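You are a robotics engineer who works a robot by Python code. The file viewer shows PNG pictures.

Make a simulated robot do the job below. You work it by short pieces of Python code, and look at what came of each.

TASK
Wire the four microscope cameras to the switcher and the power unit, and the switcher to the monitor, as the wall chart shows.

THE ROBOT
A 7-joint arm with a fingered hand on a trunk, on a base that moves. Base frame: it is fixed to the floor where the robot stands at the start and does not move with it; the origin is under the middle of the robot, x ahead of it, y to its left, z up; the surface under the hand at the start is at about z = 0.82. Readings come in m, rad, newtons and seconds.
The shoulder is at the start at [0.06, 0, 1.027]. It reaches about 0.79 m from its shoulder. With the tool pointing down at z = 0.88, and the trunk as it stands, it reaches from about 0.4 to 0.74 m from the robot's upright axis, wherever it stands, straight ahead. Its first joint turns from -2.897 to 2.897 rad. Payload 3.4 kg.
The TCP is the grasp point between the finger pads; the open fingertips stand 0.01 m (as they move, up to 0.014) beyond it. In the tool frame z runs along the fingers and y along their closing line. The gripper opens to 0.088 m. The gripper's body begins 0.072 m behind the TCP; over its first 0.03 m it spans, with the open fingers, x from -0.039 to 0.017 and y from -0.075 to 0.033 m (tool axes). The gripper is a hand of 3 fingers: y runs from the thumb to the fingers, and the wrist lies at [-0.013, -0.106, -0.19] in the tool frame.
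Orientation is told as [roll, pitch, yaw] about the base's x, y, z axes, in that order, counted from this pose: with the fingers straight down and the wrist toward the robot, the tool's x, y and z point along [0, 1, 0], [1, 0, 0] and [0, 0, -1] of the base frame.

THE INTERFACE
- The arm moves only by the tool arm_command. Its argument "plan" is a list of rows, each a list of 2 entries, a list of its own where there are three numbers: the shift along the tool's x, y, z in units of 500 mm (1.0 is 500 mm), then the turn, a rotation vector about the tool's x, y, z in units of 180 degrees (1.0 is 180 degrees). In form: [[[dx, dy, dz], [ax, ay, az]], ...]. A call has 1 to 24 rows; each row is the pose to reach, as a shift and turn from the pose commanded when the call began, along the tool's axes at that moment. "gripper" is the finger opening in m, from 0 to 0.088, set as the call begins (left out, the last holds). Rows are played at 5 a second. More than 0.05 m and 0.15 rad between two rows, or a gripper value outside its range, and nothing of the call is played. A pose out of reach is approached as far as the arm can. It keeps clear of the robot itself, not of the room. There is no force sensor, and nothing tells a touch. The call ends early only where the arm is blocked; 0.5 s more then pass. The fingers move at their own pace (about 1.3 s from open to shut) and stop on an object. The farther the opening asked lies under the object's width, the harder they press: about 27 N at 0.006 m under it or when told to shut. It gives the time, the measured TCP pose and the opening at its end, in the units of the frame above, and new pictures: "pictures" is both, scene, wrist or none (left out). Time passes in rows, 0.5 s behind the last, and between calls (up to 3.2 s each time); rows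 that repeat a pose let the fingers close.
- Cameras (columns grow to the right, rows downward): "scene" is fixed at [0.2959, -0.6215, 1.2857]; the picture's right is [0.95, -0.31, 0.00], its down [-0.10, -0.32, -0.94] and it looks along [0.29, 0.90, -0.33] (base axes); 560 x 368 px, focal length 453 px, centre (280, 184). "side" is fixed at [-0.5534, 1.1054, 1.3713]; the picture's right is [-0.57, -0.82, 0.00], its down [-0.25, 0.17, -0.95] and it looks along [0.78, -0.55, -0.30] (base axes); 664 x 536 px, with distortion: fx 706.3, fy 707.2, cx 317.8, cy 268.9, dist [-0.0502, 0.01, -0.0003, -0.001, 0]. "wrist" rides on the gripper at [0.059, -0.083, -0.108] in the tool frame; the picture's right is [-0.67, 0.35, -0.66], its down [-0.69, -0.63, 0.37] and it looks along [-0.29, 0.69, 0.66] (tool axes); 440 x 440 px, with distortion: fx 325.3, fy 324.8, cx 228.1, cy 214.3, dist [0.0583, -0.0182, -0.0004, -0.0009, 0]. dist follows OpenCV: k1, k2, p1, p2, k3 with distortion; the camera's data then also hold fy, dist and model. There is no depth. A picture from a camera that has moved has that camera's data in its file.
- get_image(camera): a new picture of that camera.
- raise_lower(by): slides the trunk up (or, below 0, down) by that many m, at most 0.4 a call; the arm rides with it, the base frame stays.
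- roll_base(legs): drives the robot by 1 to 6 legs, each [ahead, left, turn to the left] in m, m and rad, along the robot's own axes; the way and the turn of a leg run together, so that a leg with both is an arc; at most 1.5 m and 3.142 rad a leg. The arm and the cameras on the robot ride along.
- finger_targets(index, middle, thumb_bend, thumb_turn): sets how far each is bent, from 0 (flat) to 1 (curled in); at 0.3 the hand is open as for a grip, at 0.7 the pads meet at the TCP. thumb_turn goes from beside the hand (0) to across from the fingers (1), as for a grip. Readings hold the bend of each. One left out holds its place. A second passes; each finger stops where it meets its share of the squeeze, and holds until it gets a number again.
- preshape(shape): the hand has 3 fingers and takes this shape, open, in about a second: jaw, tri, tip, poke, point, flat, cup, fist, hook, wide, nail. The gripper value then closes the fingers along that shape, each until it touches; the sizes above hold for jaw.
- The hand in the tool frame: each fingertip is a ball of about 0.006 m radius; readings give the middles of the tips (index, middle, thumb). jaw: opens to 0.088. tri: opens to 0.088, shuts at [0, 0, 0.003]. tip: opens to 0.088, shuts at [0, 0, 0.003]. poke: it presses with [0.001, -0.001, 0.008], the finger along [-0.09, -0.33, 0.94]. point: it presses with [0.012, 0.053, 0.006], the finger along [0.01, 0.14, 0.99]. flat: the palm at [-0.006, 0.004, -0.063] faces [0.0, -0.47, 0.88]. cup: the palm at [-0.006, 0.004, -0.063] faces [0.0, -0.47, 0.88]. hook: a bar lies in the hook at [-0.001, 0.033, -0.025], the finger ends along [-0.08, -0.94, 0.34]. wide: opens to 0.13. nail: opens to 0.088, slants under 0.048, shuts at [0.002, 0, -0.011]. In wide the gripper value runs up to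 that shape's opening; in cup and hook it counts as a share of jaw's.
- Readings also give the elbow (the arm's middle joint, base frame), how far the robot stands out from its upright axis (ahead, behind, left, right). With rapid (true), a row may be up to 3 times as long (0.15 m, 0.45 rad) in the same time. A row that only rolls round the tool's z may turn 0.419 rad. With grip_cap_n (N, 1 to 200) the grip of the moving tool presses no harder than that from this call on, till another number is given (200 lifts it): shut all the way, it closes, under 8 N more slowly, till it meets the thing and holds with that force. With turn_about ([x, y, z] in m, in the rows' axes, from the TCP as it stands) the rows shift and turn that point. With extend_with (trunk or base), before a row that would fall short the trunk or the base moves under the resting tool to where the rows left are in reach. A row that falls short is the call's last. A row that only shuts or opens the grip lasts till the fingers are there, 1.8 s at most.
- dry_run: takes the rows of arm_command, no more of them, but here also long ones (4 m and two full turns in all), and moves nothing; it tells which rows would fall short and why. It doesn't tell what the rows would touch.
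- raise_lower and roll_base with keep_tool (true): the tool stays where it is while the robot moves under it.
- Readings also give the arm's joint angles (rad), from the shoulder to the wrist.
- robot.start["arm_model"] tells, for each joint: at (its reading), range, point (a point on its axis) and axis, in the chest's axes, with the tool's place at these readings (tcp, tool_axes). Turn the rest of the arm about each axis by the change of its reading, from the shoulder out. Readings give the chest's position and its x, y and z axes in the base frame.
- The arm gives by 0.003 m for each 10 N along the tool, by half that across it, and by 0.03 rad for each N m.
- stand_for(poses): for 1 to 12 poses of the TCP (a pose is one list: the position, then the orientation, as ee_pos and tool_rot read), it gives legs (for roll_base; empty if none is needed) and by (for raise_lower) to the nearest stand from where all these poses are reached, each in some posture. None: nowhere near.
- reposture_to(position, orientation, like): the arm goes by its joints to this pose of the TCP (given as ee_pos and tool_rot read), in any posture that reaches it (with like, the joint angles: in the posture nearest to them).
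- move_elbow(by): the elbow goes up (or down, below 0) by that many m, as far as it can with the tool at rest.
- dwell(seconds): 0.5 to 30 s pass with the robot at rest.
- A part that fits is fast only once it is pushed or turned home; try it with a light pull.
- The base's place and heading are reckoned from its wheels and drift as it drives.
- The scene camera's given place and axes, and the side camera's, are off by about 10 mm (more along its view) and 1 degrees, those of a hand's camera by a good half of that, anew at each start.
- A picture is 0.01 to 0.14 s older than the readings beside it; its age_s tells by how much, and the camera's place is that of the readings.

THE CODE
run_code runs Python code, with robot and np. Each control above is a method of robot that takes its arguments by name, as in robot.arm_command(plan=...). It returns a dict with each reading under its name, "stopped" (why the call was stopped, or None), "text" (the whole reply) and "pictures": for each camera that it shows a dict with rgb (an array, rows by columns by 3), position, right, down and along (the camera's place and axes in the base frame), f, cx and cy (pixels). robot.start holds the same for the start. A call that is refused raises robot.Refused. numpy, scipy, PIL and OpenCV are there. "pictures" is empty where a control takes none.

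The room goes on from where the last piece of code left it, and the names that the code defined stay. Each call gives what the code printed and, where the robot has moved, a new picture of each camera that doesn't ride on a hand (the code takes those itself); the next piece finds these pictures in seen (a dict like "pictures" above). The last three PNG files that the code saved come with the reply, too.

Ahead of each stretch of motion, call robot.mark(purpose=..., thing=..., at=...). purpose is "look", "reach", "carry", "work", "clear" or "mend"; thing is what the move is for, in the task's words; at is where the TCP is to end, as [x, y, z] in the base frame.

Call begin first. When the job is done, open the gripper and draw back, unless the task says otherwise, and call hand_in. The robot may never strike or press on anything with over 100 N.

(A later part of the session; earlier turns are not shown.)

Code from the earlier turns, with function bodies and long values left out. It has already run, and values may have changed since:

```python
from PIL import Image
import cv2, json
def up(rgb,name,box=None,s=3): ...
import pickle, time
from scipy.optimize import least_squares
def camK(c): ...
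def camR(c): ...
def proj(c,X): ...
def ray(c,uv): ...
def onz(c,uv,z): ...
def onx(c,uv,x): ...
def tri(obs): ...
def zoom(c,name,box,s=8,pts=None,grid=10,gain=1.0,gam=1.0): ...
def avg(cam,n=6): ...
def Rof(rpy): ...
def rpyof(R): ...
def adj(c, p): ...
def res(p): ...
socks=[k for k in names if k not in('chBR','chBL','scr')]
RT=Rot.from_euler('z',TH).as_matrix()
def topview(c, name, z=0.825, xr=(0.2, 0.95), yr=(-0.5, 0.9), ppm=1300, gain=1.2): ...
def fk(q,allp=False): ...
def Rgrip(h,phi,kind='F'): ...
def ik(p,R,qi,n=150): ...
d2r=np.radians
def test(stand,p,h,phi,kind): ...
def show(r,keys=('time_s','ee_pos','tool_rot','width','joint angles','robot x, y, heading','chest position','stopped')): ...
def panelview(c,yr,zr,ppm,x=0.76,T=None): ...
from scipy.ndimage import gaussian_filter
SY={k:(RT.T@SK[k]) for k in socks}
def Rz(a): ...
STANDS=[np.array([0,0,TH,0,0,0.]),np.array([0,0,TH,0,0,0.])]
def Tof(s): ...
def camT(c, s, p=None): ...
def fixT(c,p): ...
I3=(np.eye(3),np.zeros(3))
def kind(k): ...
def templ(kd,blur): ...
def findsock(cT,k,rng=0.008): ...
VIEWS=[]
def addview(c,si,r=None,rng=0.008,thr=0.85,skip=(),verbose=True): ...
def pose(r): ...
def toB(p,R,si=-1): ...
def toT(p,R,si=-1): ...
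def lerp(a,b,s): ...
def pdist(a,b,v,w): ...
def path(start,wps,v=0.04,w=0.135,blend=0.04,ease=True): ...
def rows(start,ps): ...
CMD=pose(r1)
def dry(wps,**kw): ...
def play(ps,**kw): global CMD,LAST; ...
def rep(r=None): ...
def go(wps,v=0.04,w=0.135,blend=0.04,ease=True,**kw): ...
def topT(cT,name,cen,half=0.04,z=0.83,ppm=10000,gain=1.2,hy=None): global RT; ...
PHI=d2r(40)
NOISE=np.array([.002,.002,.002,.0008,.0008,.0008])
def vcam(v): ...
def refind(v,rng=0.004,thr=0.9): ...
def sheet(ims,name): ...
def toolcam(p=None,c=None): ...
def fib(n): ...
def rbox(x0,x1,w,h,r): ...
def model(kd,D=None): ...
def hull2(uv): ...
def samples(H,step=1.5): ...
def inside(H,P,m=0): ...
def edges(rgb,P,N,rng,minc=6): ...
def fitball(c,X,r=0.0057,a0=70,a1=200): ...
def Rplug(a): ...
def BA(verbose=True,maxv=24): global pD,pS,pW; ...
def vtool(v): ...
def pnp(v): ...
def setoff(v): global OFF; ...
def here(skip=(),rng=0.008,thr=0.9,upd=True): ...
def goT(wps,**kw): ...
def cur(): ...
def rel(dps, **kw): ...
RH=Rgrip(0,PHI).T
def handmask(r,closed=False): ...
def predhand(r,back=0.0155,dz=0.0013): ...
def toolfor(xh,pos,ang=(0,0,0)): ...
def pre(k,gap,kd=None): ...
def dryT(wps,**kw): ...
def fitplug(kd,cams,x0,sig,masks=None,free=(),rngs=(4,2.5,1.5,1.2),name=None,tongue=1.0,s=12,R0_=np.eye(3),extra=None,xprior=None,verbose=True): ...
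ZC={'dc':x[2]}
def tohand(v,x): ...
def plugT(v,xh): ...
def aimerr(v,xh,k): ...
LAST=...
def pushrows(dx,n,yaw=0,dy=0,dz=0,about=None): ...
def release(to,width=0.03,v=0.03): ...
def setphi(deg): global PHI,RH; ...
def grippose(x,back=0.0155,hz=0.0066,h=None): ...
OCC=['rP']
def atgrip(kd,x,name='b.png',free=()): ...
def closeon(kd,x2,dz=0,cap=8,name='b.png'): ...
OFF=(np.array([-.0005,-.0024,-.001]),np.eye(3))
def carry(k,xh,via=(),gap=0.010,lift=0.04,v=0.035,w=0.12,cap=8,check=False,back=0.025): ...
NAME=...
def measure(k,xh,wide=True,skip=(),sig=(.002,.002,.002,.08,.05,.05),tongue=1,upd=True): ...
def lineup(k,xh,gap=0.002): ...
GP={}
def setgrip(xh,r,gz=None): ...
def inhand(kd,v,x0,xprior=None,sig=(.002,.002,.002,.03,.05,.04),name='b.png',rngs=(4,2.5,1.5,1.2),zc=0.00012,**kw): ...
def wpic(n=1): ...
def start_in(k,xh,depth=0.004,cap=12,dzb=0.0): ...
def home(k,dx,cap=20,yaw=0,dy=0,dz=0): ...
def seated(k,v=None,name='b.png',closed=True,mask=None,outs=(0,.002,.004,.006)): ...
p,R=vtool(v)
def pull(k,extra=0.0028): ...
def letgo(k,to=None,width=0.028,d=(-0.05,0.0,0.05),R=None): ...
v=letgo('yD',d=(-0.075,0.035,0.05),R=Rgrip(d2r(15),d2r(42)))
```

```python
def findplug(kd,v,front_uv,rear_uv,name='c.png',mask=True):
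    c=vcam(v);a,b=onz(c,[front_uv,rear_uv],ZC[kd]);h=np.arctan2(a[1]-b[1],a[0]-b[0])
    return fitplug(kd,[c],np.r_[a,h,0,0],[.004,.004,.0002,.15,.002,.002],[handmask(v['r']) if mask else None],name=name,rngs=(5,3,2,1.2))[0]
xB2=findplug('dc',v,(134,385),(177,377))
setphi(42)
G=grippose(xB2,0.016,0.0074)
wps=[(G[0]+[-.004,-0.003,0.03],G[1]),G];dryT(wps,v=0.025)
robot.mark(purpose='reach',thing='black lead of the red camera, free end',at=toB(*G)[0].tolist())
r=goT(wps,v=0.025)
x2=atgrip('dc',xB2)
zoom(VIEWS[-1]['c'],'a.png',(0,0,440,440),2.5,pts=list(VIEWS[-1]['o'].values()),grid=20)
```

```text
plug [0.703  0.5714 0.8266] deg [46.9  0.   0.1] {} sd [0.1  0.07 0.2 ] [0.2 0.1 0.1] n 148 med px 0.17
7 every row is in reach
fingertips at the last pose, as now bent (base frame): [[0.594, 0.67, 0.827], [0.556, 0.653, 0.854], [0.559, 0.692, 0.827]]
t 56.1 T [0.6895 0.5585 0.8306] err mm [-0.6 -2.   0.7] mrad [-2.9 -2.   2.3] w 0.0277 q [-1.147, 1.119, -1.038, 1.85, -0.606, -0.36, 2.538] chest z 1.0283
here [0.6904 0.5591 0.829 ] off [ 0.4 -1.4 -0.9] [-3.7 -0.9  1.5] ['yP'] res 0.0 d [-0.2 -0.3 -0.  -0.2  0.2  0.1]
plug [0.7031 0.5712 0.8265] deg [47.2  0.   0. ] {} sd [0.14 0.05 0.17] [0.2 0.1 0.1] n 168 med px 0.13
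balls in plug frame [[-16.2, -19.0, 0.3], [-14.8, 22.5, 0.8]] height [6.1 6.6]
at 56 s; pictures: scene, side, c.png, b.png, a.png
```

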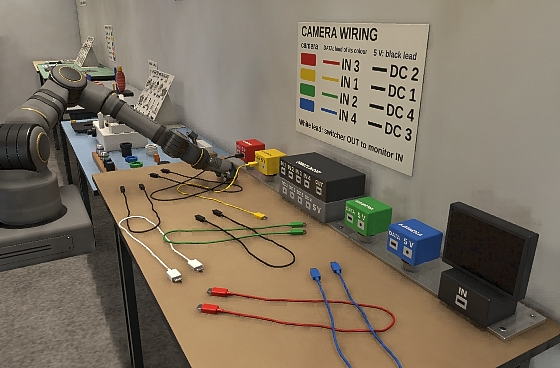

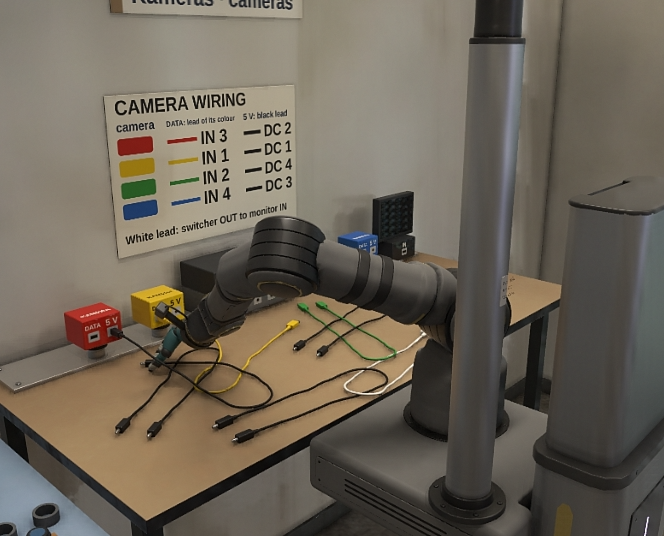

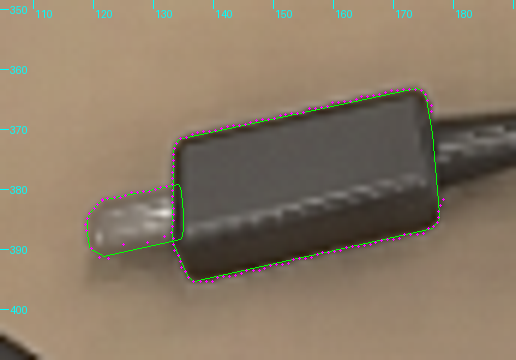

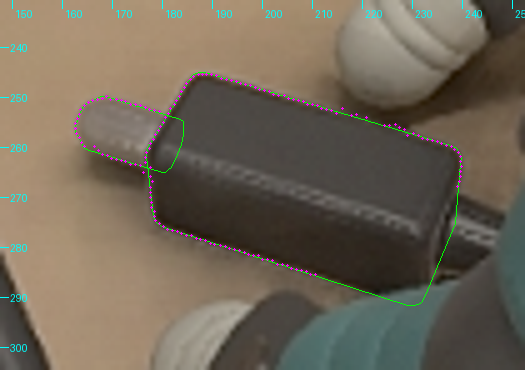

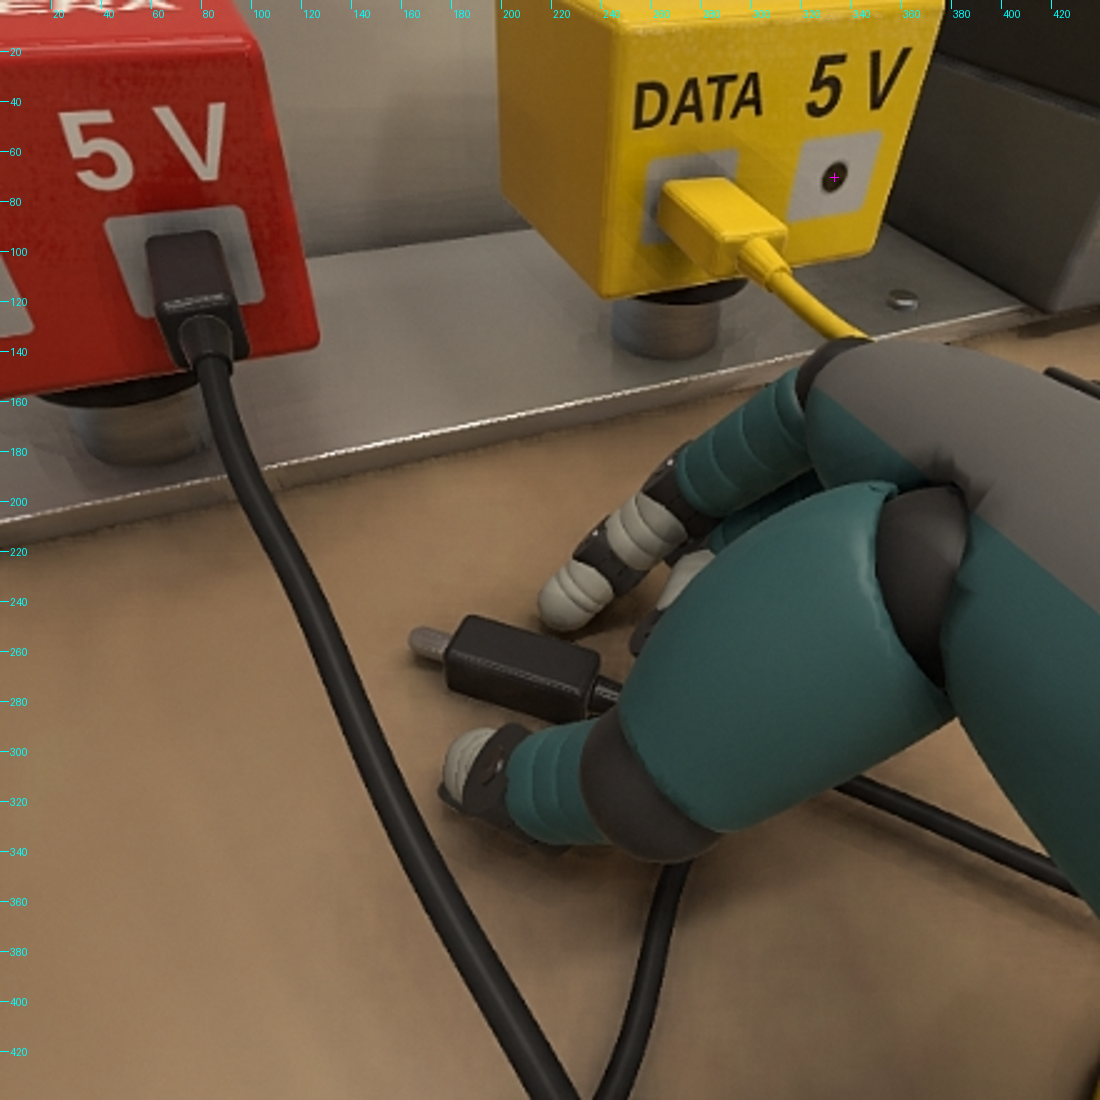

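```python
print([(i,len(v['o'])) for i,v in enumerate(VIEWS)])
LP=4000
def gray(im): im=im.astype(np.float32);return im.min(2)*0.3+im.mean(2)*0.7
def lpatch(cT,X,hw,hh,m=0.0): return gray(panelview(cT,(X[1]-hw-m,X[1]+hw+m),(X[2]-hh-m,X[2]+hh+m),LP,x=X[0],T=I3))
LAB={};ims=[]
iv=len(VIEWS)-2
refs=dict(rD=2,rP=3,yD=3,yP=3,IN1=iv,IN2=iv,IN3=iv,IN4=0,OUT=0,DC1=iv,DC2=iv,DC3=iv,DC4=0,gD=0,gP=0,bD=0,bP=0,MON=0)
def mklab(k,v,nm=None,off=(0,.0195),hw=.016,hh=.008):
    cT=vcam(v);f=findsock(cT,k,0.003);X=SY[k]+[0,off[0]+f[2],off[1]+f[3]];t=lpatch(cT,X,hw,hh)
    LAB[nm or 'L'+k]=dict(k=k,off=np.array([0,off[0],off[1]]),hw=hw,hh=hh,t=t);return Image.fromarray(np.clip(t*1.3,0,255).astype(np.uint8)).convert('RGB')
for k,i in refs.items(): ims.append(mklab(k,VIEWS[i]))
ims.append(mklab('DC4',VIEWS[0],'L5V',(-.039,.003),.019,.011))
im=Image.new('RGB',(1600,300))
for i,a in enumerate(ims): im.paste(a,((i%10)*155,(i//10)*110))
im.save('a.png')
XL=0.0
def labX(n): return SY[LAB[n]['k']]+LAB[n]['off']+[XL,0,0]
def findlab(cT,n,rng=0.003):
    L_=LAB[n];X=labX(n);cs=proj(cT,[X+[0,a*L_['hw'],b*L_['hh']] for a in(-1,1) for b in(-1,1)]);uv=proj(cT,X)[0]
    if (X-cT['position'])@cT['along']<0.05 or cs.min()<1 or cs.max()>438: return None
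    J=np.c_[proj(cT,X+[0,.001,0])[0]-uv,proj(cT,X+[0,0,.001])[0]-uv];sv=np.linalg.svd(J)[1]
    if sv[1]<0.13: return None
    m=cv2.matchTemplate(gaussian_filter(lpatch(cT,X,L_['hw'],L_['hh'],rng),2.5),gaussian_filter(L_['t'],2.5)[3:-3,3:-3].copy(),cv2.TM_CCOEFF_NORMED)
    i,j=np.unravel_index(m.argmax(),m.shape)
    if i in(0,m.shape[0]-1) or j in(0,m.shape[1]-1): return None
    di=(m[i-1,j]-m[i+1,j])/(2*(m[i-1,j]-2*m[i,j]+m[i+1,j]));dj=(m[i,j-1]-m[i,j+1])/(2*(m[i,j-1]-2*m[i,j]+m[i,j+1]))
    dy=-(j+dj-(m.shape[1]-1)/2)/LP; dz=-(i+di-(m.shape[0]-1)/2)/LP
    return proj(cT,X+[0,dy,dz])[0],float(m[i,j]),dy,dz,sv[1]
for i,v in enumerate(VIEWS):
    if len(v['o'])<4: continue
    cT=vcam(v);out=[]
    for n in LAB:
        f=findlab(cT,n)
        if f and f[1]>0.75:
            e=f[0]-proj(cT,labX(n))[0];jx=proj(cT,labX(n)+[.001,0,0])[0]-proj(cT,labX(n))[0]
            out.append('%s q%.2f (%.1f %.1f) x%.2f'%(n,f[1],*e,e@jx/(jx@jx)))
    print(i,' | '.join(out))
```

```text
[(0, 8), (1, 12), (2, 3), (3, 14), (4, 8), (5, 8), (6, 4), (7, 3), (8, 4), (9, 4), (10, 3), (11, 3), (12, 3), (13, 3), (14, 6), (15, 3), (16, 2), (17, 2), (18, 2), (19, 10), (20, 10), (21, 4), (22, 4), (23, 3), (24, 2), (25, 2), (26, 3), (27, 11), (28, 1)]
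0 LIN4 q1.00 (0.0 -0.0) x0.04 | LOUT q1.00 (0.0 0.0) x0.02 | LDC4 q1.00 (-0.0 0.0) x-0.09 | LgD q1.00 (0.0 0.0) x0.03 | LgP q1.00 (-0.1 -0.0) x0.03 | LbD q1.00 (0.0 -0.0) x0.03 | LbP q1.00 (0.0 0.0) x-0.01 | LMON q1.00 (-0.0 -0.0) x-0.02 | L5V q1.00 (-0.0 0.0) x-0.10
1 LrD q0.94 (0.0 0.0) x0.03 | LrP q0.96 (0.2 0.1) x0.22 | LyD q0.86 (0.2 0.1) x0.11 | LyP q0.93 (0.2 0.1) x0.09 | LIN1 q0.95 (0.3 0.2) x-0.13 | LDC1 q0.93 (0.1 0.2) x-0.19 | LgD q0.81 (-0.1 -0.1) x0.10 | LgP q0.83 (-0.1 -0.2) x0.44 | LbD q0.84 (0.1 0.0) x-0.09 | LbP q0.88 (-0.3 -0.1) x0.17 | LMON q0.87 (-0.2 -0.2) x0.48
3 LrP q1.00 (-0.0 0.0) x0.00 | LyD q1.00 (0.0 -0.0) x-0.01 | LyP q1.00 (-0.0 0.0) x-0.00 | LIN1 q0.95 (-0.0 0.2) x-0.02 | LDC1 q0.96 (-0.1 0.4) x0.02 | LDC2 q0.93 (-0.1 0.2) x0.04 | LDC3 q0.93 (-0.1 0.2) x0.05 | LDC4 q0.89 (-0.5 0.4) x0.45 | L5V q0.85 (-0.1 0.0) x0.08
4 LrP q0.99 (-0.0 0.3) x-0.04 | LDC1 q0.96 (-0.2 0.3) x0.13 | LDC2 q0.96 (-0.2 0.3) x0.12 | LDC3 q0.91 (-0.2 0.3) x0.12 | L5V q0.85 (-0.1 0.0) x0.10
5 LrP q0.99 (-0.0 0.3) x-0.04 | LDC1 q0.96 (-0.2 0.3) x0.12 | LDC2 q0.96 (-0.2 0.3) x0.12 | L5V q0.84 (-0.0 0.0) x0.03
6 LrD q0.97 (-0.4 0.3) x0.13 | LrP q1.00 (-0.4 -0.0) x0.17 | LyD q0.91 (-0.2 -0.0) x0.12 | LyP q0.82 (-0.2 -0.0) x0.13 | LDC1 q0.77 (-0.2 0.2) x0.14 | LDC2 q0.77 (-0.2 0.2) x0.20
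8 LrD q0.97 (-0.6 0.2) x0.20 | LrP q0.99 (-0.4 -0.3) x0.22 | LyD q0.80 (-0.3 -0.2) x0.24 | LyP q0.78 (-0.5 0.2) x0.31
9 LrD q0.97 (-0.6 0.2) x0.20 | LrP q0.99 (-0.5 -0.3) x0.22 | LyD q0.81 (-0.3 -0.2) x0.24 | LyP q0.79 (-0.5 0.2) x0.31
14 LrP q0.97 (-0.3 -0.2) x0.18 | LyD q0.91 (-0.1 -0.2) x0.12 | LyP q0.88 (-0.1 -0.2) x0.15 | LIN1 q0.77 (-0.0 -0.2) x0.06 | LDC1 q0.81 (-0.2 0.1) x0.15 | LDC2 q0.77 (-0.3 0.2) x0.32
19 LyD q0.96 (0.1 -0.4) x0.02 | LyP q0.96 (-0.1 -0.1) x0.07 | LIN1 q0.95 (-0.0 0.2) x0.01 | LIN2 q0.96 (-0.1 0.0) x0.07 | LIN3 q0.90 (-0.0 0.1) x0.03 | LIN4 q0.80 (-0.3 0.2) x0.27 | LOUT q0.76 (-0.3 0.3) x0.32 | LDC1 q0.96 (-0.1 0.1) x0.08 | LDC2 q0.95 (-0.1 -0.1) x0.13 | LDC3 q0.92 (-0.1 0.0) x0.14 | LDC4 q0.79 (-0.3 0.3) x0.29 | L5V q0.81 (0.1 -0.1) x-0.05
20 LyD q0.96 (0.2 -0.5) x-0.01 | LyP q0.96 (-0.0 -0.2) x0.05 | LIN1 q0.95 (-0.1 0.2) x0.02 | LIN2 q0.95 (-0.1 0.1) x0.06 | LIN3 q0.90 (-0.0 0.1) x0.03 | LIN4 q0.79 (-0.3 0.2) x0.25 | LDC1 q0.96 (-0.1 0.1) x0.08 | LDC2 q0.95 (-0.1 -0.1) x0.13 | LDC3 q0.91 (-0.2 0.0) x0.16 | LDC4 q0.79 (-0.3 0.3) x0.28 | L5V q0.80 (0.1 -0.1) x-0.05
21 LyD q0.96 (-0.2 -0.5) x0.15 | LyP q0.97 (-0.2 -0.3) x0.13 | LIN1 q0.85 (-0.1 0.1) x0.05 | LIN2 q0.81 (-0.1 -0.1) x0.09 | LDC1 q0.89 (-0.2 -0.1) x0.20 | LDC2 q0.83 (-0.2 -0.0) x0.21 | LDC3 q0.79 (-0.2 -0.1) x0.21
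22 LyD q0.96 (-0.2 -0.5) x0.15 | LyP q0.97 (-0.2 -0.3) x0.13 | LIN1 q0.85 (-0.1 0.1) x0.05 | LIN2 q0.81 (-0.1 -0.1) x0.09 | LDC1 q0.89 (-0.2 -0.1) x0.21 | LDC2 q0.83 (-0.2 -0.0) x0.22 | LDC3 q0.78 (-0.2 -0.1) x0.22
27 LyD q0.96 (0.2 -0.2) x-0.07 | LyP q0.97 (0.1 -0.2) x-0.03 | LIN1 q1.00 (0.1 -0.1) x-0.03 | LIN2 q1.00 (-0.0 0.0) x0.02 | LIN3 q1.00 (-0.0 -0.0) x0.02 | LIN4 q0.89 (-0.3 0.4) x0.31 | LOUT q0.80 (-0.3 0.2) x0.31 | LDC1 q1.00 (-0.0 0.1) x-0.00 | LDC2 q1.00 (0.0 -0.0) x0.01 | LDC3 q1.00 (-0.0 0.0) x-0.01 | LDC4 q0.87 (-0.3 0.2) x0.30 | LgD q0.80 (-0.1 0.1) x0.15 | L5V q0.88 (0.0 -0.0) x-0.02
at 56 s; pictures: a.png
```

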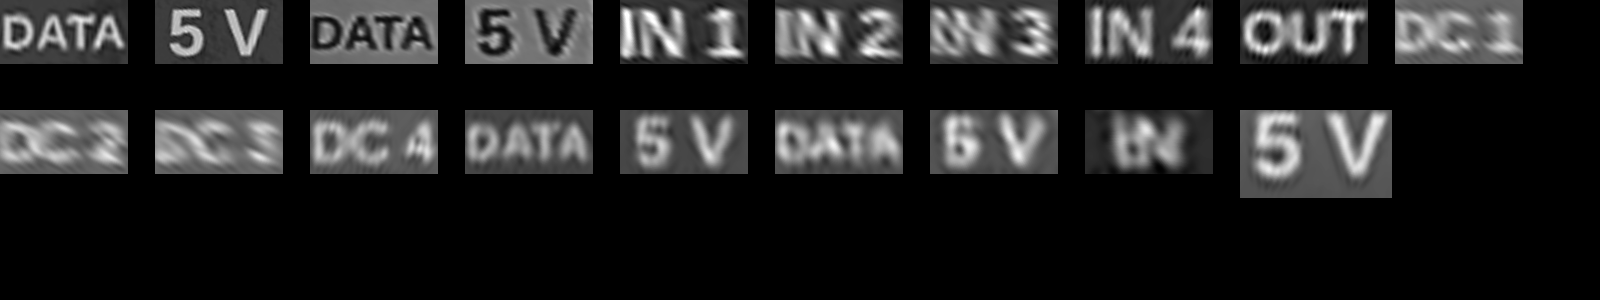

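```python
XL=0.00045
def mklab(k,v,nm=None,off=(0,.0195),hw=.016,hh=.008):
    cT=vcam(v);f=findsock(cT,k,0.003);X=SY[k]+[XL,off[0]+f[2],off[1]+f[3]];t=lpatch(cT,X,hw,hh)
    LAB[nm or 'L'+k]=dict(k=k,off=np.array([0,off[0],off[1]]),hw=hw,hh=hh,t=t,res=f[4])
for k,i in refs.items(): mklab(k,VIEWS[i])
mklab('DC4',VIEWS[0],'L5V',(-.039,.003),.019,.011)
E=[]
for v in VIEWS:
    if len(v['o'])<4: continue
    cT=vcam(v)
    for n in LAB:
        f=findlab(cT,n)
        if f and f[1]>0.82: E.append(f[0]-proj(cT,labX(n))[0])
print(np.mean(E,0),np.std(E,0),len(E))
def pnp(v):
    ks=list(v['o']);ls=list(v.get('l',{}))
    if not ks+ls: return 0,np.array([.8,.8,.8])
    X=np.array([SY[k] for k in ks]+[labX(n) for n in ls]);U=np.array([v['o'][k] for k in ks]+[v['l'][n] for n in ls]);sg=np.array([.13]*len(ks)+[.2]*len(ls))[:,None]
    def res(d): return np.r_[((proj(camT(adj(v['c'],d),STANDS[v['s']]),X)-U)/sg).ravel(),d/NOISE]
    s=least_squares(res,v['d'],x_scale=.001,loss='soft_l1',f_scale=2.0);v['d']=s.x
    return np.abs(s.fun[:-6].reshape(-1,2)*sg).max(),np.sqrt(np.diag(np.linalg.inv(s.jac.T@s.jac)))[3:]*1e3
def locate(v,skip=(),rng=0.006,thr=0.9):
    for rg in(rng,0.002):
        cT=vcam(v);v['o']={};v['l']={}
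        for k in socks:
            f=None if k in skip else findsock(cT,k,rg)
            if f and f[1]>thr and f[4]>0.13: v['o'][k]=f[0]
        for n in LAB:
            f=findlab(cT,n,rg)
            if f and f[1]>0.8: v['l'][n]=f[0]
        e,sd=pnp(v)
    return e,sd
def here(skip=(),rng=0.006,thr=0.9,upd=True):
    v=dict(c=wpic(),s=len(STANDS)-1,o={},r=LAST,d=np.zeros(6),cmd=CMD);VIEWS.append(v)
    e,sd=locate(v,skip,rng,thr)
    if upd: setoff(v)
    print('here',vtool(v)[0],'off',(OFF[0]*1e3).round(1),list(v['o']),list(v['l']),'res',round(e,2),'d',(v['d']*1e3).round(1),'sd',sd.round(2))
    return v
t0=time.time();x2=atgrip('dc',xB2);print(time.time()-t0)
def closeon(kd,x2,dz=0,cap=10,name='b.png'):
    r=rel([(0,0,dz)]*2,gripper=0.0,grip_cap_n=cap);print(r['fingertips'],np.degrees(predhand(r)[3:]).round(1))
    v=here(skip=OCC,upd=False);x0=tohand(v,x2);ft=np.array(r['fingertips']);m=(ft[0]+ft[2])/2
    Rp=RH@Rplug(x0[3:6]);sh=Rp[:,1]*((m-x0[:3])@Rp[:,1]);p,R=vtool(v)
    xs=np.r_[x2[:3]+R@sh,x2[3]+d2r(3),0,0];xs[2]=x2[2]
    xt,_=fitplug(kd,[vcam(v)],xs,[.002,.002,.00015,.12,.01,.03],[handmask(r,True)],rngs=(7,5,3,1.5,1.2),name=name)
    xh=tohand(v,xt);setgrip(xh,r)
    print(' in hand',xh[:3],np.degrees(xh[3:]).round(1),'balls',((ft[[0,2]]-xh[:3])@(RH@Rplug(xh[3:6]))*1e3).round(1).tolist(),GP);return xh
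xh=closeon('dc',x2)
```

```text
[ 0.0768 -0.0215] [0.1231 0.1232] 85
here [0.6902 0.5593 0.8292] off [ 0.1 -1.2 -0.8] ['yP'] ['LrP', 'LyD', 'LyP'] res 0.16 d [-0.1 -0.4  0.2 -0.2  0.3 -0.2] sd [0.33 0.28 0.19]
plug [0.703  0.5714 0.8265] deg [47.2  0.   0. ] {} sd [0.14 0.05 0.17] [0.2 0.1 0.1] n 169 med px 0.13
balls in plug frame [[-16.3, -19.0, 0.4], [-14.8, 22.5, 0.9]] height [6.2 6.7]
1.4283254146575928
t 57.2 T [0.6892 0.5583 0.831 ] err mm [-0.9 -2.3  1.1] mrad [-2.3 -1.3  1.3] w 0.0001 q [-1.147, 1.117, -1.038, 1.85, -0.606, -0.36, 2.538] chest z 1.0283
[[0.0004, 0.0091, 0.0048], [-0.0084, -0.003, -0.0396], [0.0006, -0.0121, 0.0041]] [0.9 0.  1.8]
here [0.6901 0.559  0.8296] off [ 0.1 -1.2 -0.8] ['yP'] ['LrP', 'LyD', 'LyP'] res 0.17 d [-0.1 -0.5  0.3 -0.1  0.2 -0.1] sd [0.33 0.28 0.19]
plug [0.7019 0.574  0.8265] deg [45.9  0.1  0.4] {} sd [0.13 0.05 0.15] [0.4 0.4 1.1] n 113 med px 0.12
 in hand [ 0.0121 -0.0016  0.015 ] [-1.  -0.   0.6] balls [[-15.3, -11.0, -0.2], [-16.0, 10.2, 0.3]] {'g': array([-0.0157,  0.    ,  0.0001]), 'z': np.float64(0.004451698056113824)}
at 57 s; pictures: scene, side, b.png
```

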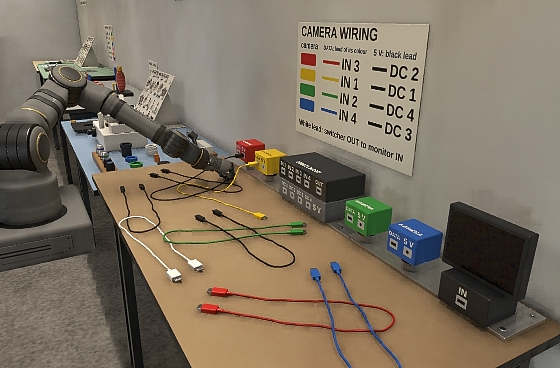

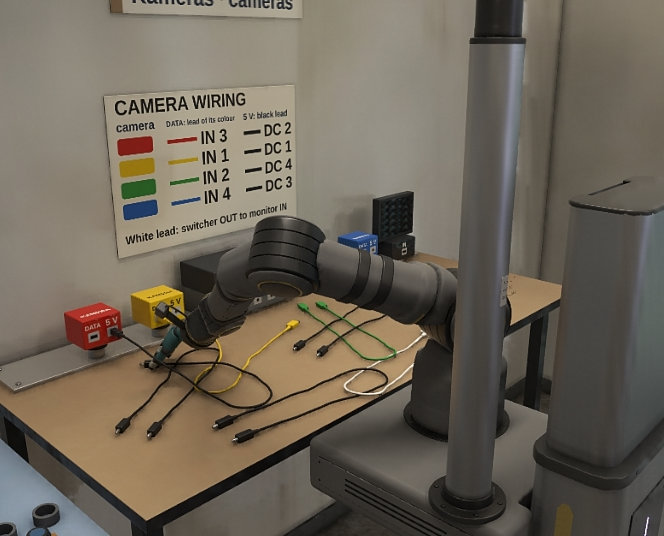

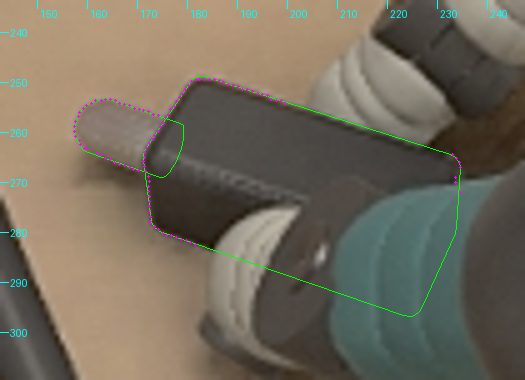

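```python
via=[((0.675,0.48,0.92),Rgrip(d2r(25),PHI)),((0.68,0.34,0.90),Rgrip(d2r(5),PHI))]
carry('DC2',xh,via,check=True,lift=0.06)
r=carry('DC2',xh,via,lift=0.06,cap=10)
xh=measure('DC2',xh)
```

```text
12 every row is in reach
fingertips at the last pose, as now bent (base frame): [[0.663, 0.408, 0.851], [0.625, 0.413, 0.878], [0.658, 0.428, 0.852]]
t 60.2 T [0.7217 0.2871 0.8542] err mm [ 0.  -0.2  0. ] mrad [-0.4 -0.6  0.6] w 0.007 q [-0.576, 0.988, -0.845, 1.635, -0.604, 0.187, 2.597] chest z 1.0283
[[0.0007, 0.0084, 0.004], [-0.0072, -0.0018, -0.0484], [0.002, -0.0119, 0.0019]] [1.2 0.  6.8]
here [0.721  0.2852 0.8531] off [-0.7 -2.1 -1. ] ['IN2', 'IN3', 'IN4', 'OUT', 'DC1', 'DC2', 'DC3', 'DC4', 'gD', 'gP'] ['LIN2', 'LIN3', 'LIN4', 'LDC1', 'LDC2', 'LDC3', 'LDC4', 'L5V'] res 0.58 d [ 0.1  0.9 -0.9 -0.9 -0.4 -0.5] sd [0.09 0.07 0.07]
plug [ 0.0129 -0.0015  0.0142] deg [ 0.4 -3.   1.4] {} sd [0.11 0.15 0.19] [0.5 0.8 1.5] n 116 med px 0.18
 balls in plug [[-15.9, -9.8, 0.5], [-16.1, 10.6, 2.5]] priors mm [ 0.42 -0.14]
 tip - socket mm [-10.76  -0.72   1.28] plug deg [ 1.5 -2.8  1.1]
at 60 s; pictures: scene, side, b.png, a.png
```

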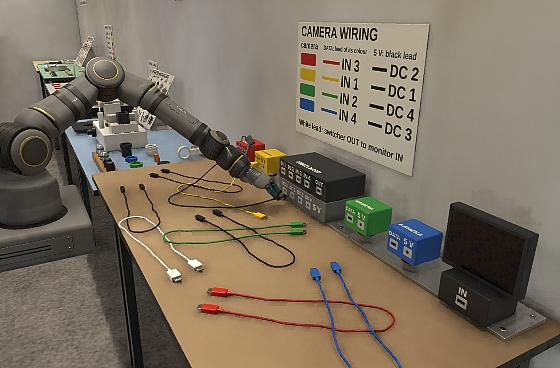

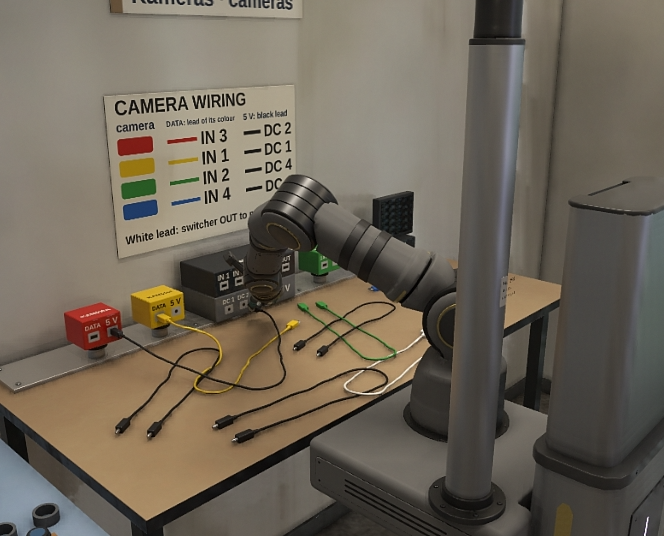

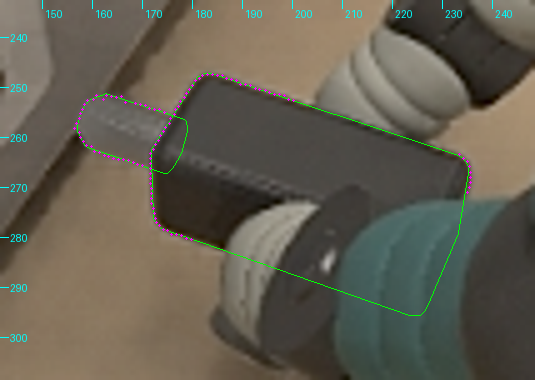

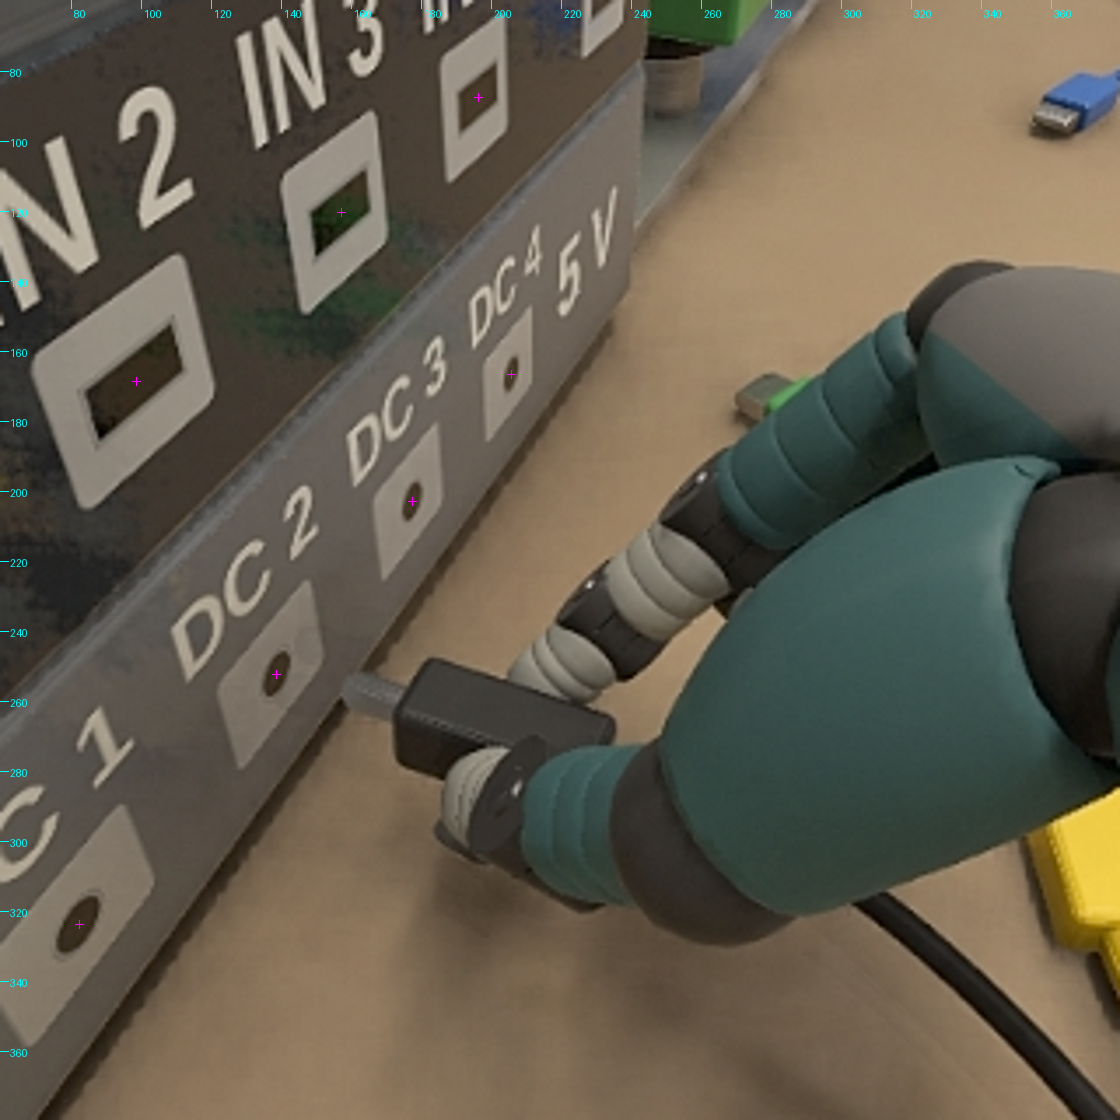

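```python
def relabel(v):
    cT=vcam(v)
    for n in v['l']:
        k=LAB[n]['k']
        if k in v['o']:
            f=findsock(cT,k,0.003)
            if f and f[4]>1.25*LAB[n]['res']:
                L_=LAB[n];mklab(k,v,n,tuple(L_['off'][1:]),L_['hw'],L_['hh']);print('new',n,end=' ')
relabel(VIEWS[-1])
GP['z']=0.0038
xh=measure('DC2',xh)
xh=lineup('DC2',xh)
e=aimerr(VIEWS[-1],xh,'DC2')
if np.hypot(e[1],e[2])<0.003: xh=start_in('DC2',xh)
```

```text
new LIN2 new LIN3 new LIN4 new LDC1 new LDC2 new LDC3 here [0.721  0.2853 0.8532] off [-0.7 -2.1 -1. ] ['IN2', 'IN3', 'IN4', 'OUT', 'DC1', 'DC2', 'DC3', 'DC4', 'gD', 'gP'] ['LIN2', 'LIN3', 'LIN4', 'LDC1', 'LDC2', 'LDC3', 'LDC4', 'L5V'] res 0.58 d [ 0.2  0.9 -0.9 -0.9 -0.4 -0.6] sd [0.08 0.07 0.06]
plug [ 0.013  -0.0018  0.0137] deg [ 0.3 -3.   1.3] {} sd [0.1  0.14 0.17] [0.5 0.7 1.5] n 116 med px 0.14
 balls in plug [[-15.7, -10.2, -0.0], [-15.9, 10.2, 1.9]] priors mm [ 0.01 -0.04]
 tip - socket mm [-11.03  -0.29   1.85] plug deg [ 1.4 -2.9  1. ]
t 61.3 T [0.7293 0.2858 0.8543] err mm [-1.5 -2.6  0.5] mrad [ 2.2  0.9 -2. ] w 0.0076 q [-0.497, 0.976, -0.749, 1.531, -0.592, 0.323, 2.515] chest z 1.0283
[[0.0007, 0.0091, 0.0038], [-0.0067, -0.0018, -0.0472], [0.002, -0.0119, 0.0019]]
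here [0.7302 0.2857 0.8531] off [-0.5 -2.6 -0.6] ['IN1', 'IN2', 'IN3', 'IN4', 'OUT', 'DC1', 'DC3', 'DC4'] ['LIN2', 'LIN3', 'LIN4', 'LOUT', 'LDC1', 'LDC2', 'LDC3', 'LDC4', 'L5V'] res 0.55 d [-0.1  1.2 -0.8 -0.3  0.1 -0.4] sd [0.09 0.07 0.07]
plug [ 0.0132 -0.0019  0.0135] deg [ 1.  -3.7  2.3] {} sd [0.11 0.15 0.18] [0.5 0.7 1.5] n 114 med px 0.16
 balls in plug [[-16.1, -10.8, 0.3], [-15.8, 10.3, 1.7]] priors mm [-0.22 -0.01]
 tip - socket mm [-1.74 -0.5   0.68] plug deg [ 0.5 -0.7  1.1]
 tip - socket mm [-1.74 -0.5   0.68] plug deg [ 0.5 -0.7  1.1]
 tip - socket mm [-1.74 -0.5   0.68] plug deg [ 0.5 -0.7  1.1]
t 63.0 T [0.7337 0.2874 0.8524] err mm [-2.8 -1.4 -0.7] mrad [ 3.2 -0.2 -4. ] w 0.0069 q [-0.482, 0.986, -0.733, 1.499, -0.585, 0.337, 2.503] chest z 1.0283
[[0.0015, 0.0086, 0.0034], [-0.0066, -0.0017, -0.049], [0.001, -0.0104, 0.0016]]
here [0.7351 0.2871 0.8523] off [-0.5 -2.6 -0.6] ['IN1', 'IN2', 'IN3', 'IN4', 'OUT', 'DC1', 'DC3', 'DC4'] ['LIN2', 'LIN3', 'LIN4', 'LDC1', 'LDC2', 'LDC3', 'LDC4', 'L5V'] res 0.59 d [ 0.1 -0.6 -0.3 -0.2  0.7 -0.3] sd [0.08 0.06 0.06]
plug [ 0.0122 -0.001   0.0135] deg [-1.  -3.8  2.5] {} sd [0.17 0.2  0.25] [0.7 1.1 1.5] n 81 med px 0.2
 balls in plug [[-14.5, -9.8, 1.7], [-16.4, 9.2, 2.0]] priors mm [-0.26  0.  ]
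 tip - socket mm [ 2.3  -0.36 -0.7 ] plug deg [-1.5 -0.8  1.3]
at 63 s; pictures: scene, side, b.png, a.png
```

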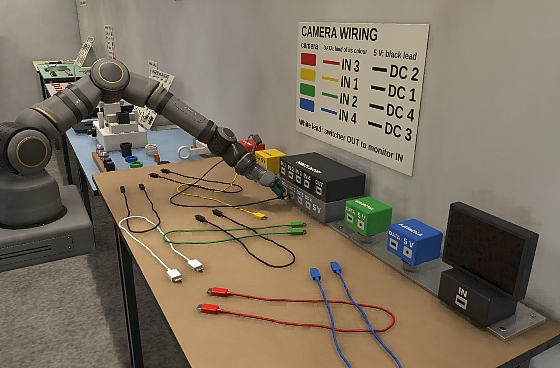

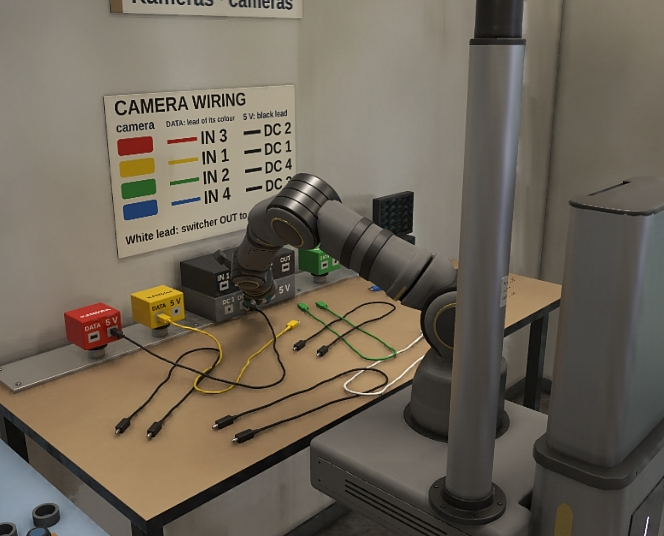

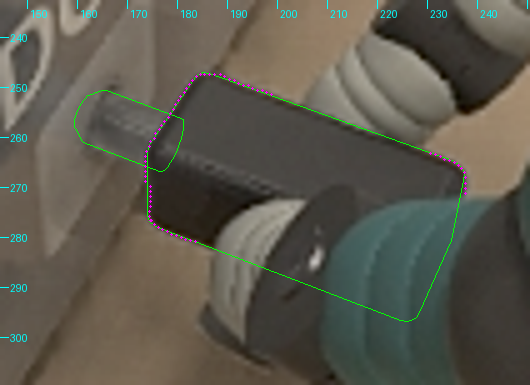

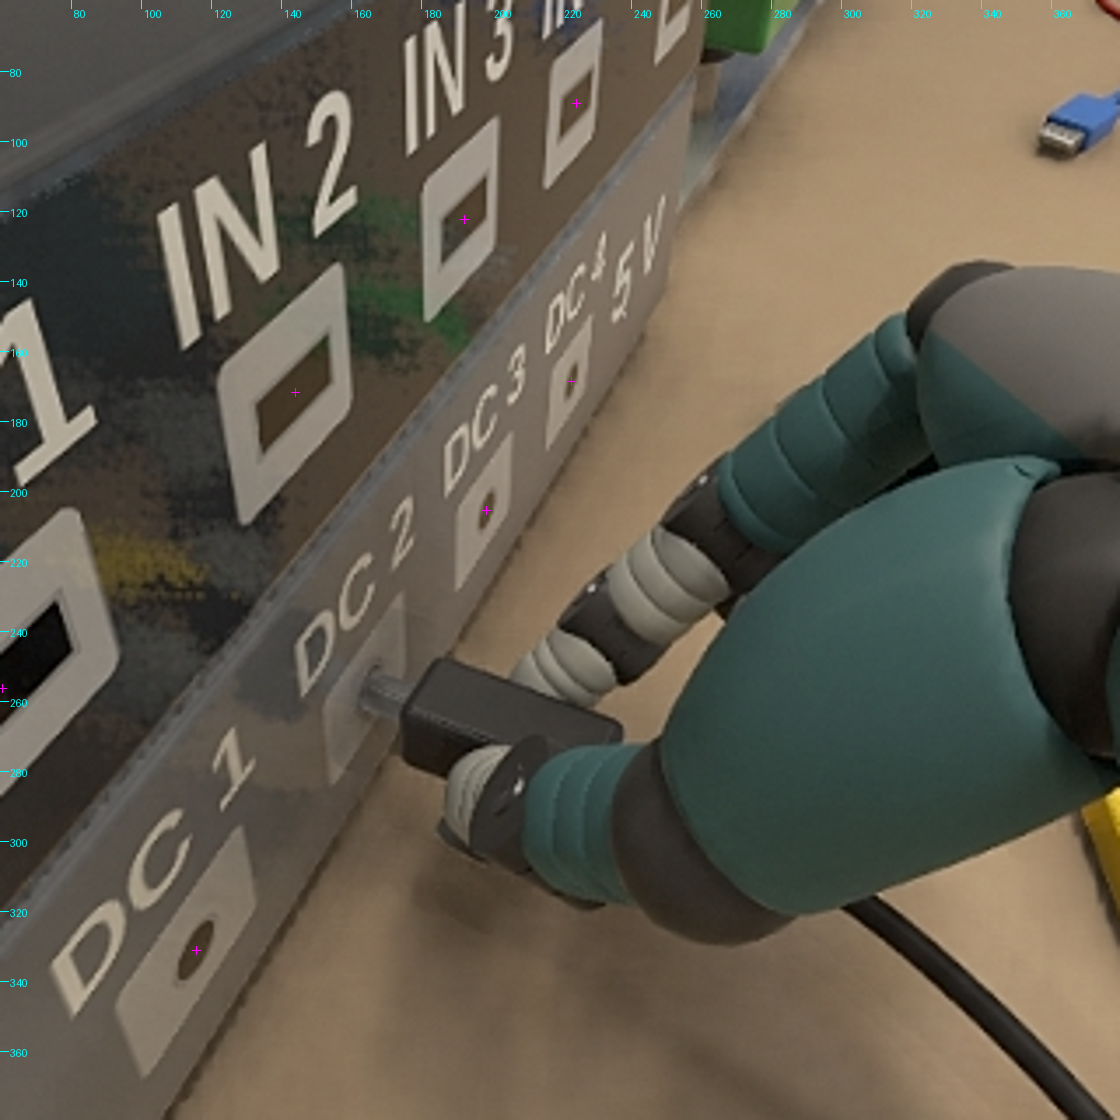

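```python
xs=home('DC2',0.009,dy=0.0004,dz=0.0002)
if xs[0]-0.76>-0.0009: xs=pull('DC2')
```

```text
t 64.2 T [0.7404 0.2858 0.8541] err mm [-5.1 -3.4  0.8] mrad [ 1.2  1.9 -6.1] w 0.005 q [-0.456, 0.997, -0.712, 1.456, -0.574, 0.363, 2.482] chest z 1.0272
[[0.0015, 0.0086, 0.0034], [-0.0066, -0.0017, -0.049], [-0.0011, -0.0102, 0.0026]]
here [0.7403 0.2857 0.8534] off [-0.5 -2.6 -0.6] ['IN1', 'IN2', 'IN3', 'IN4', 'OUT', 'DC1', 'DC3', 'DC4'] ['LIN2', 'LIN3', 'LIN4', 'LOUT', 'LDC1', 'LDC2', 'LDC3', 'LDC4', 'L5V'] res 0.63 d [-0.   1.   0.1 -0.5 -0.1 -0. ] sd [0.07 0.06 0.06]
 seat DC2 face - panel mm [-4.06 -0.24  0.51] deg [ 3.6  0.3 -0.2] score 0.98
at 64 s; pictures: scene, side, a.png, b.png
```

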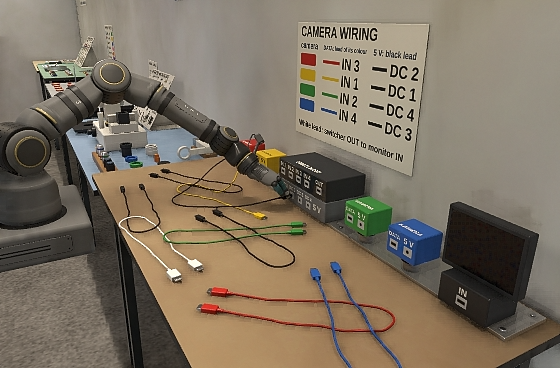

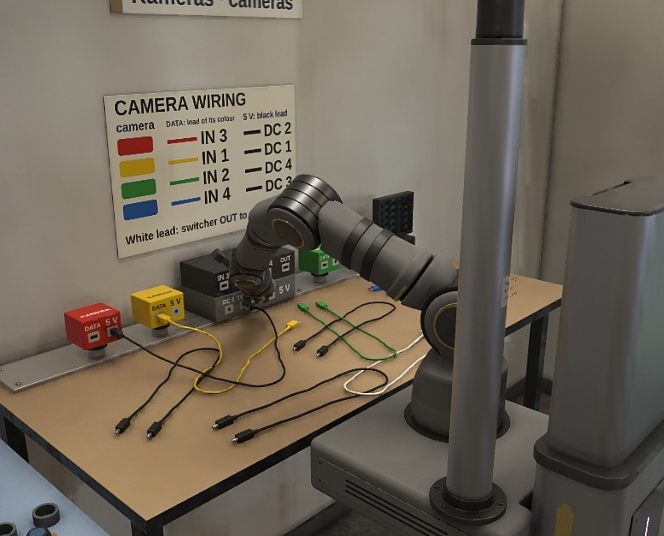

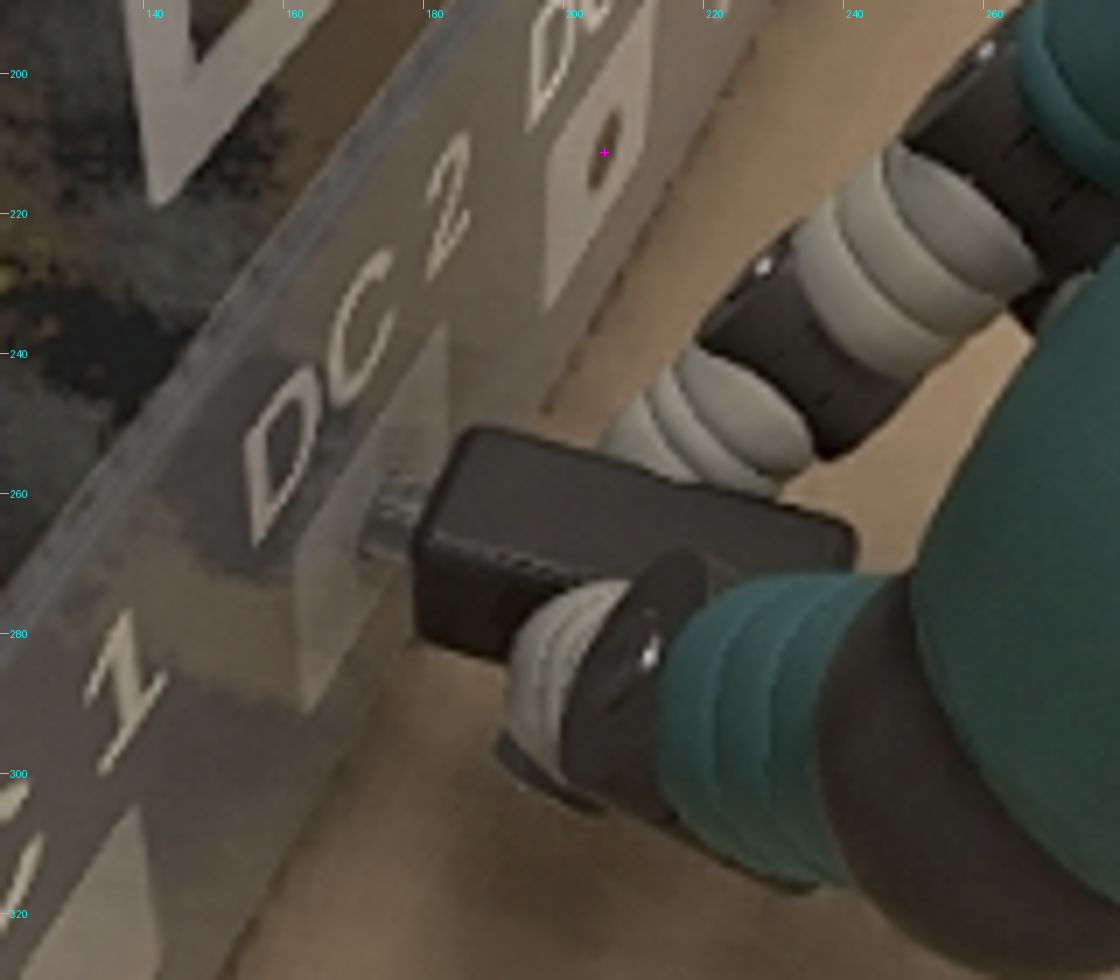

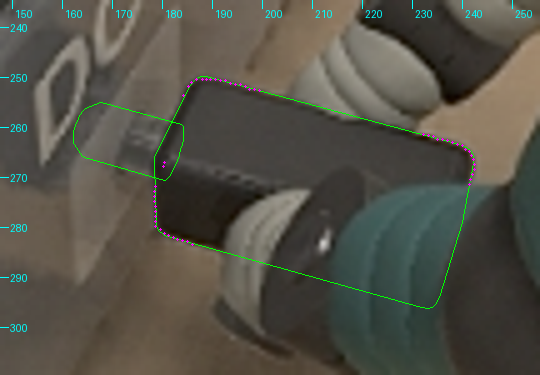

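```python
xs=home('DC2',0.0012,dy=0.0017,dz=-0.0008)
if xs[0]-0.76>-0.0009: xs=pull('DC2')
```

```text
t 65.2 T [0.7425 0.2868 0.855 ] err mm [-4.2 -4.2  2.5] mrad [ 1.2  1.9 -6.1] w 0.0049 q [-0.452, 1.002, -0.709, 1.445, -0.572, 0.367, 2.482] chest z 1.0272
[[0.0015, 0.0086, 0.0034], [-0.0066, -0.0017, -0.049], [-0.0005, -0.0103, 0.0016]]
here [0.7429 0.2867 0.8525] off [-0.5 -2.6 -0.6] ['IN1', 'IN2', 'IN3', 'IN4', 'OUT', 'DC1', 'DC3', 'DC4'] ['LIN2', 'LIN3', 'LIN4', 'LOUT', 'LDC1', 'LDC2', 'LDC3', 'LDC4', 'L5V'] res 0.61 d [-0.1 -0.4 -0.  -0.2 -0.   0.8] sd [0.07 0.06 0.06]
 seat DC2 face - panel mm [-0.62  0.13  0.19] deg [-0.   0.3 -0.7] score 0.98
t 66.2 T [0.7391 0.2897 0.8524] err mm [-0.3 -1.2 -0.1] mrad [ 3.1 -2.2  0. ] w 0.0058 q [-0.473, 0.998, -0.728, 1.475, -0.576, 0.346, 2.496] chest z 1.0273
[[0.0012, 0.0089, 0.0038], [-0.0066, -0.0017, -0.049], [0.0023, -0.0097, 0.0018]]
here [0.7406 0.2884 0.8516] off [-0.5 -2.6 -0.6] ['IN1', 'IN2', 'IN3', 'IN4', 'OUT', 'DC1', 'DC3', 'DC4'] ['LIN2', 'LIN3', 'LIN4', 'LDC1', 'LDC2', 'LDC3', 'LDC4', 'L5V'] res 0.61 d [ 2.5  0.2 -1.8 -0.9 -0.1 -0.1] sd [0.07 0.06 0.06]
 seat DC2 face - panel mm [-0.45  0.49  0.07] deg [-4.5 -0.1  1.5] score 0.99
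at 66 s; pictures: scene, side, a.png, b.png
```

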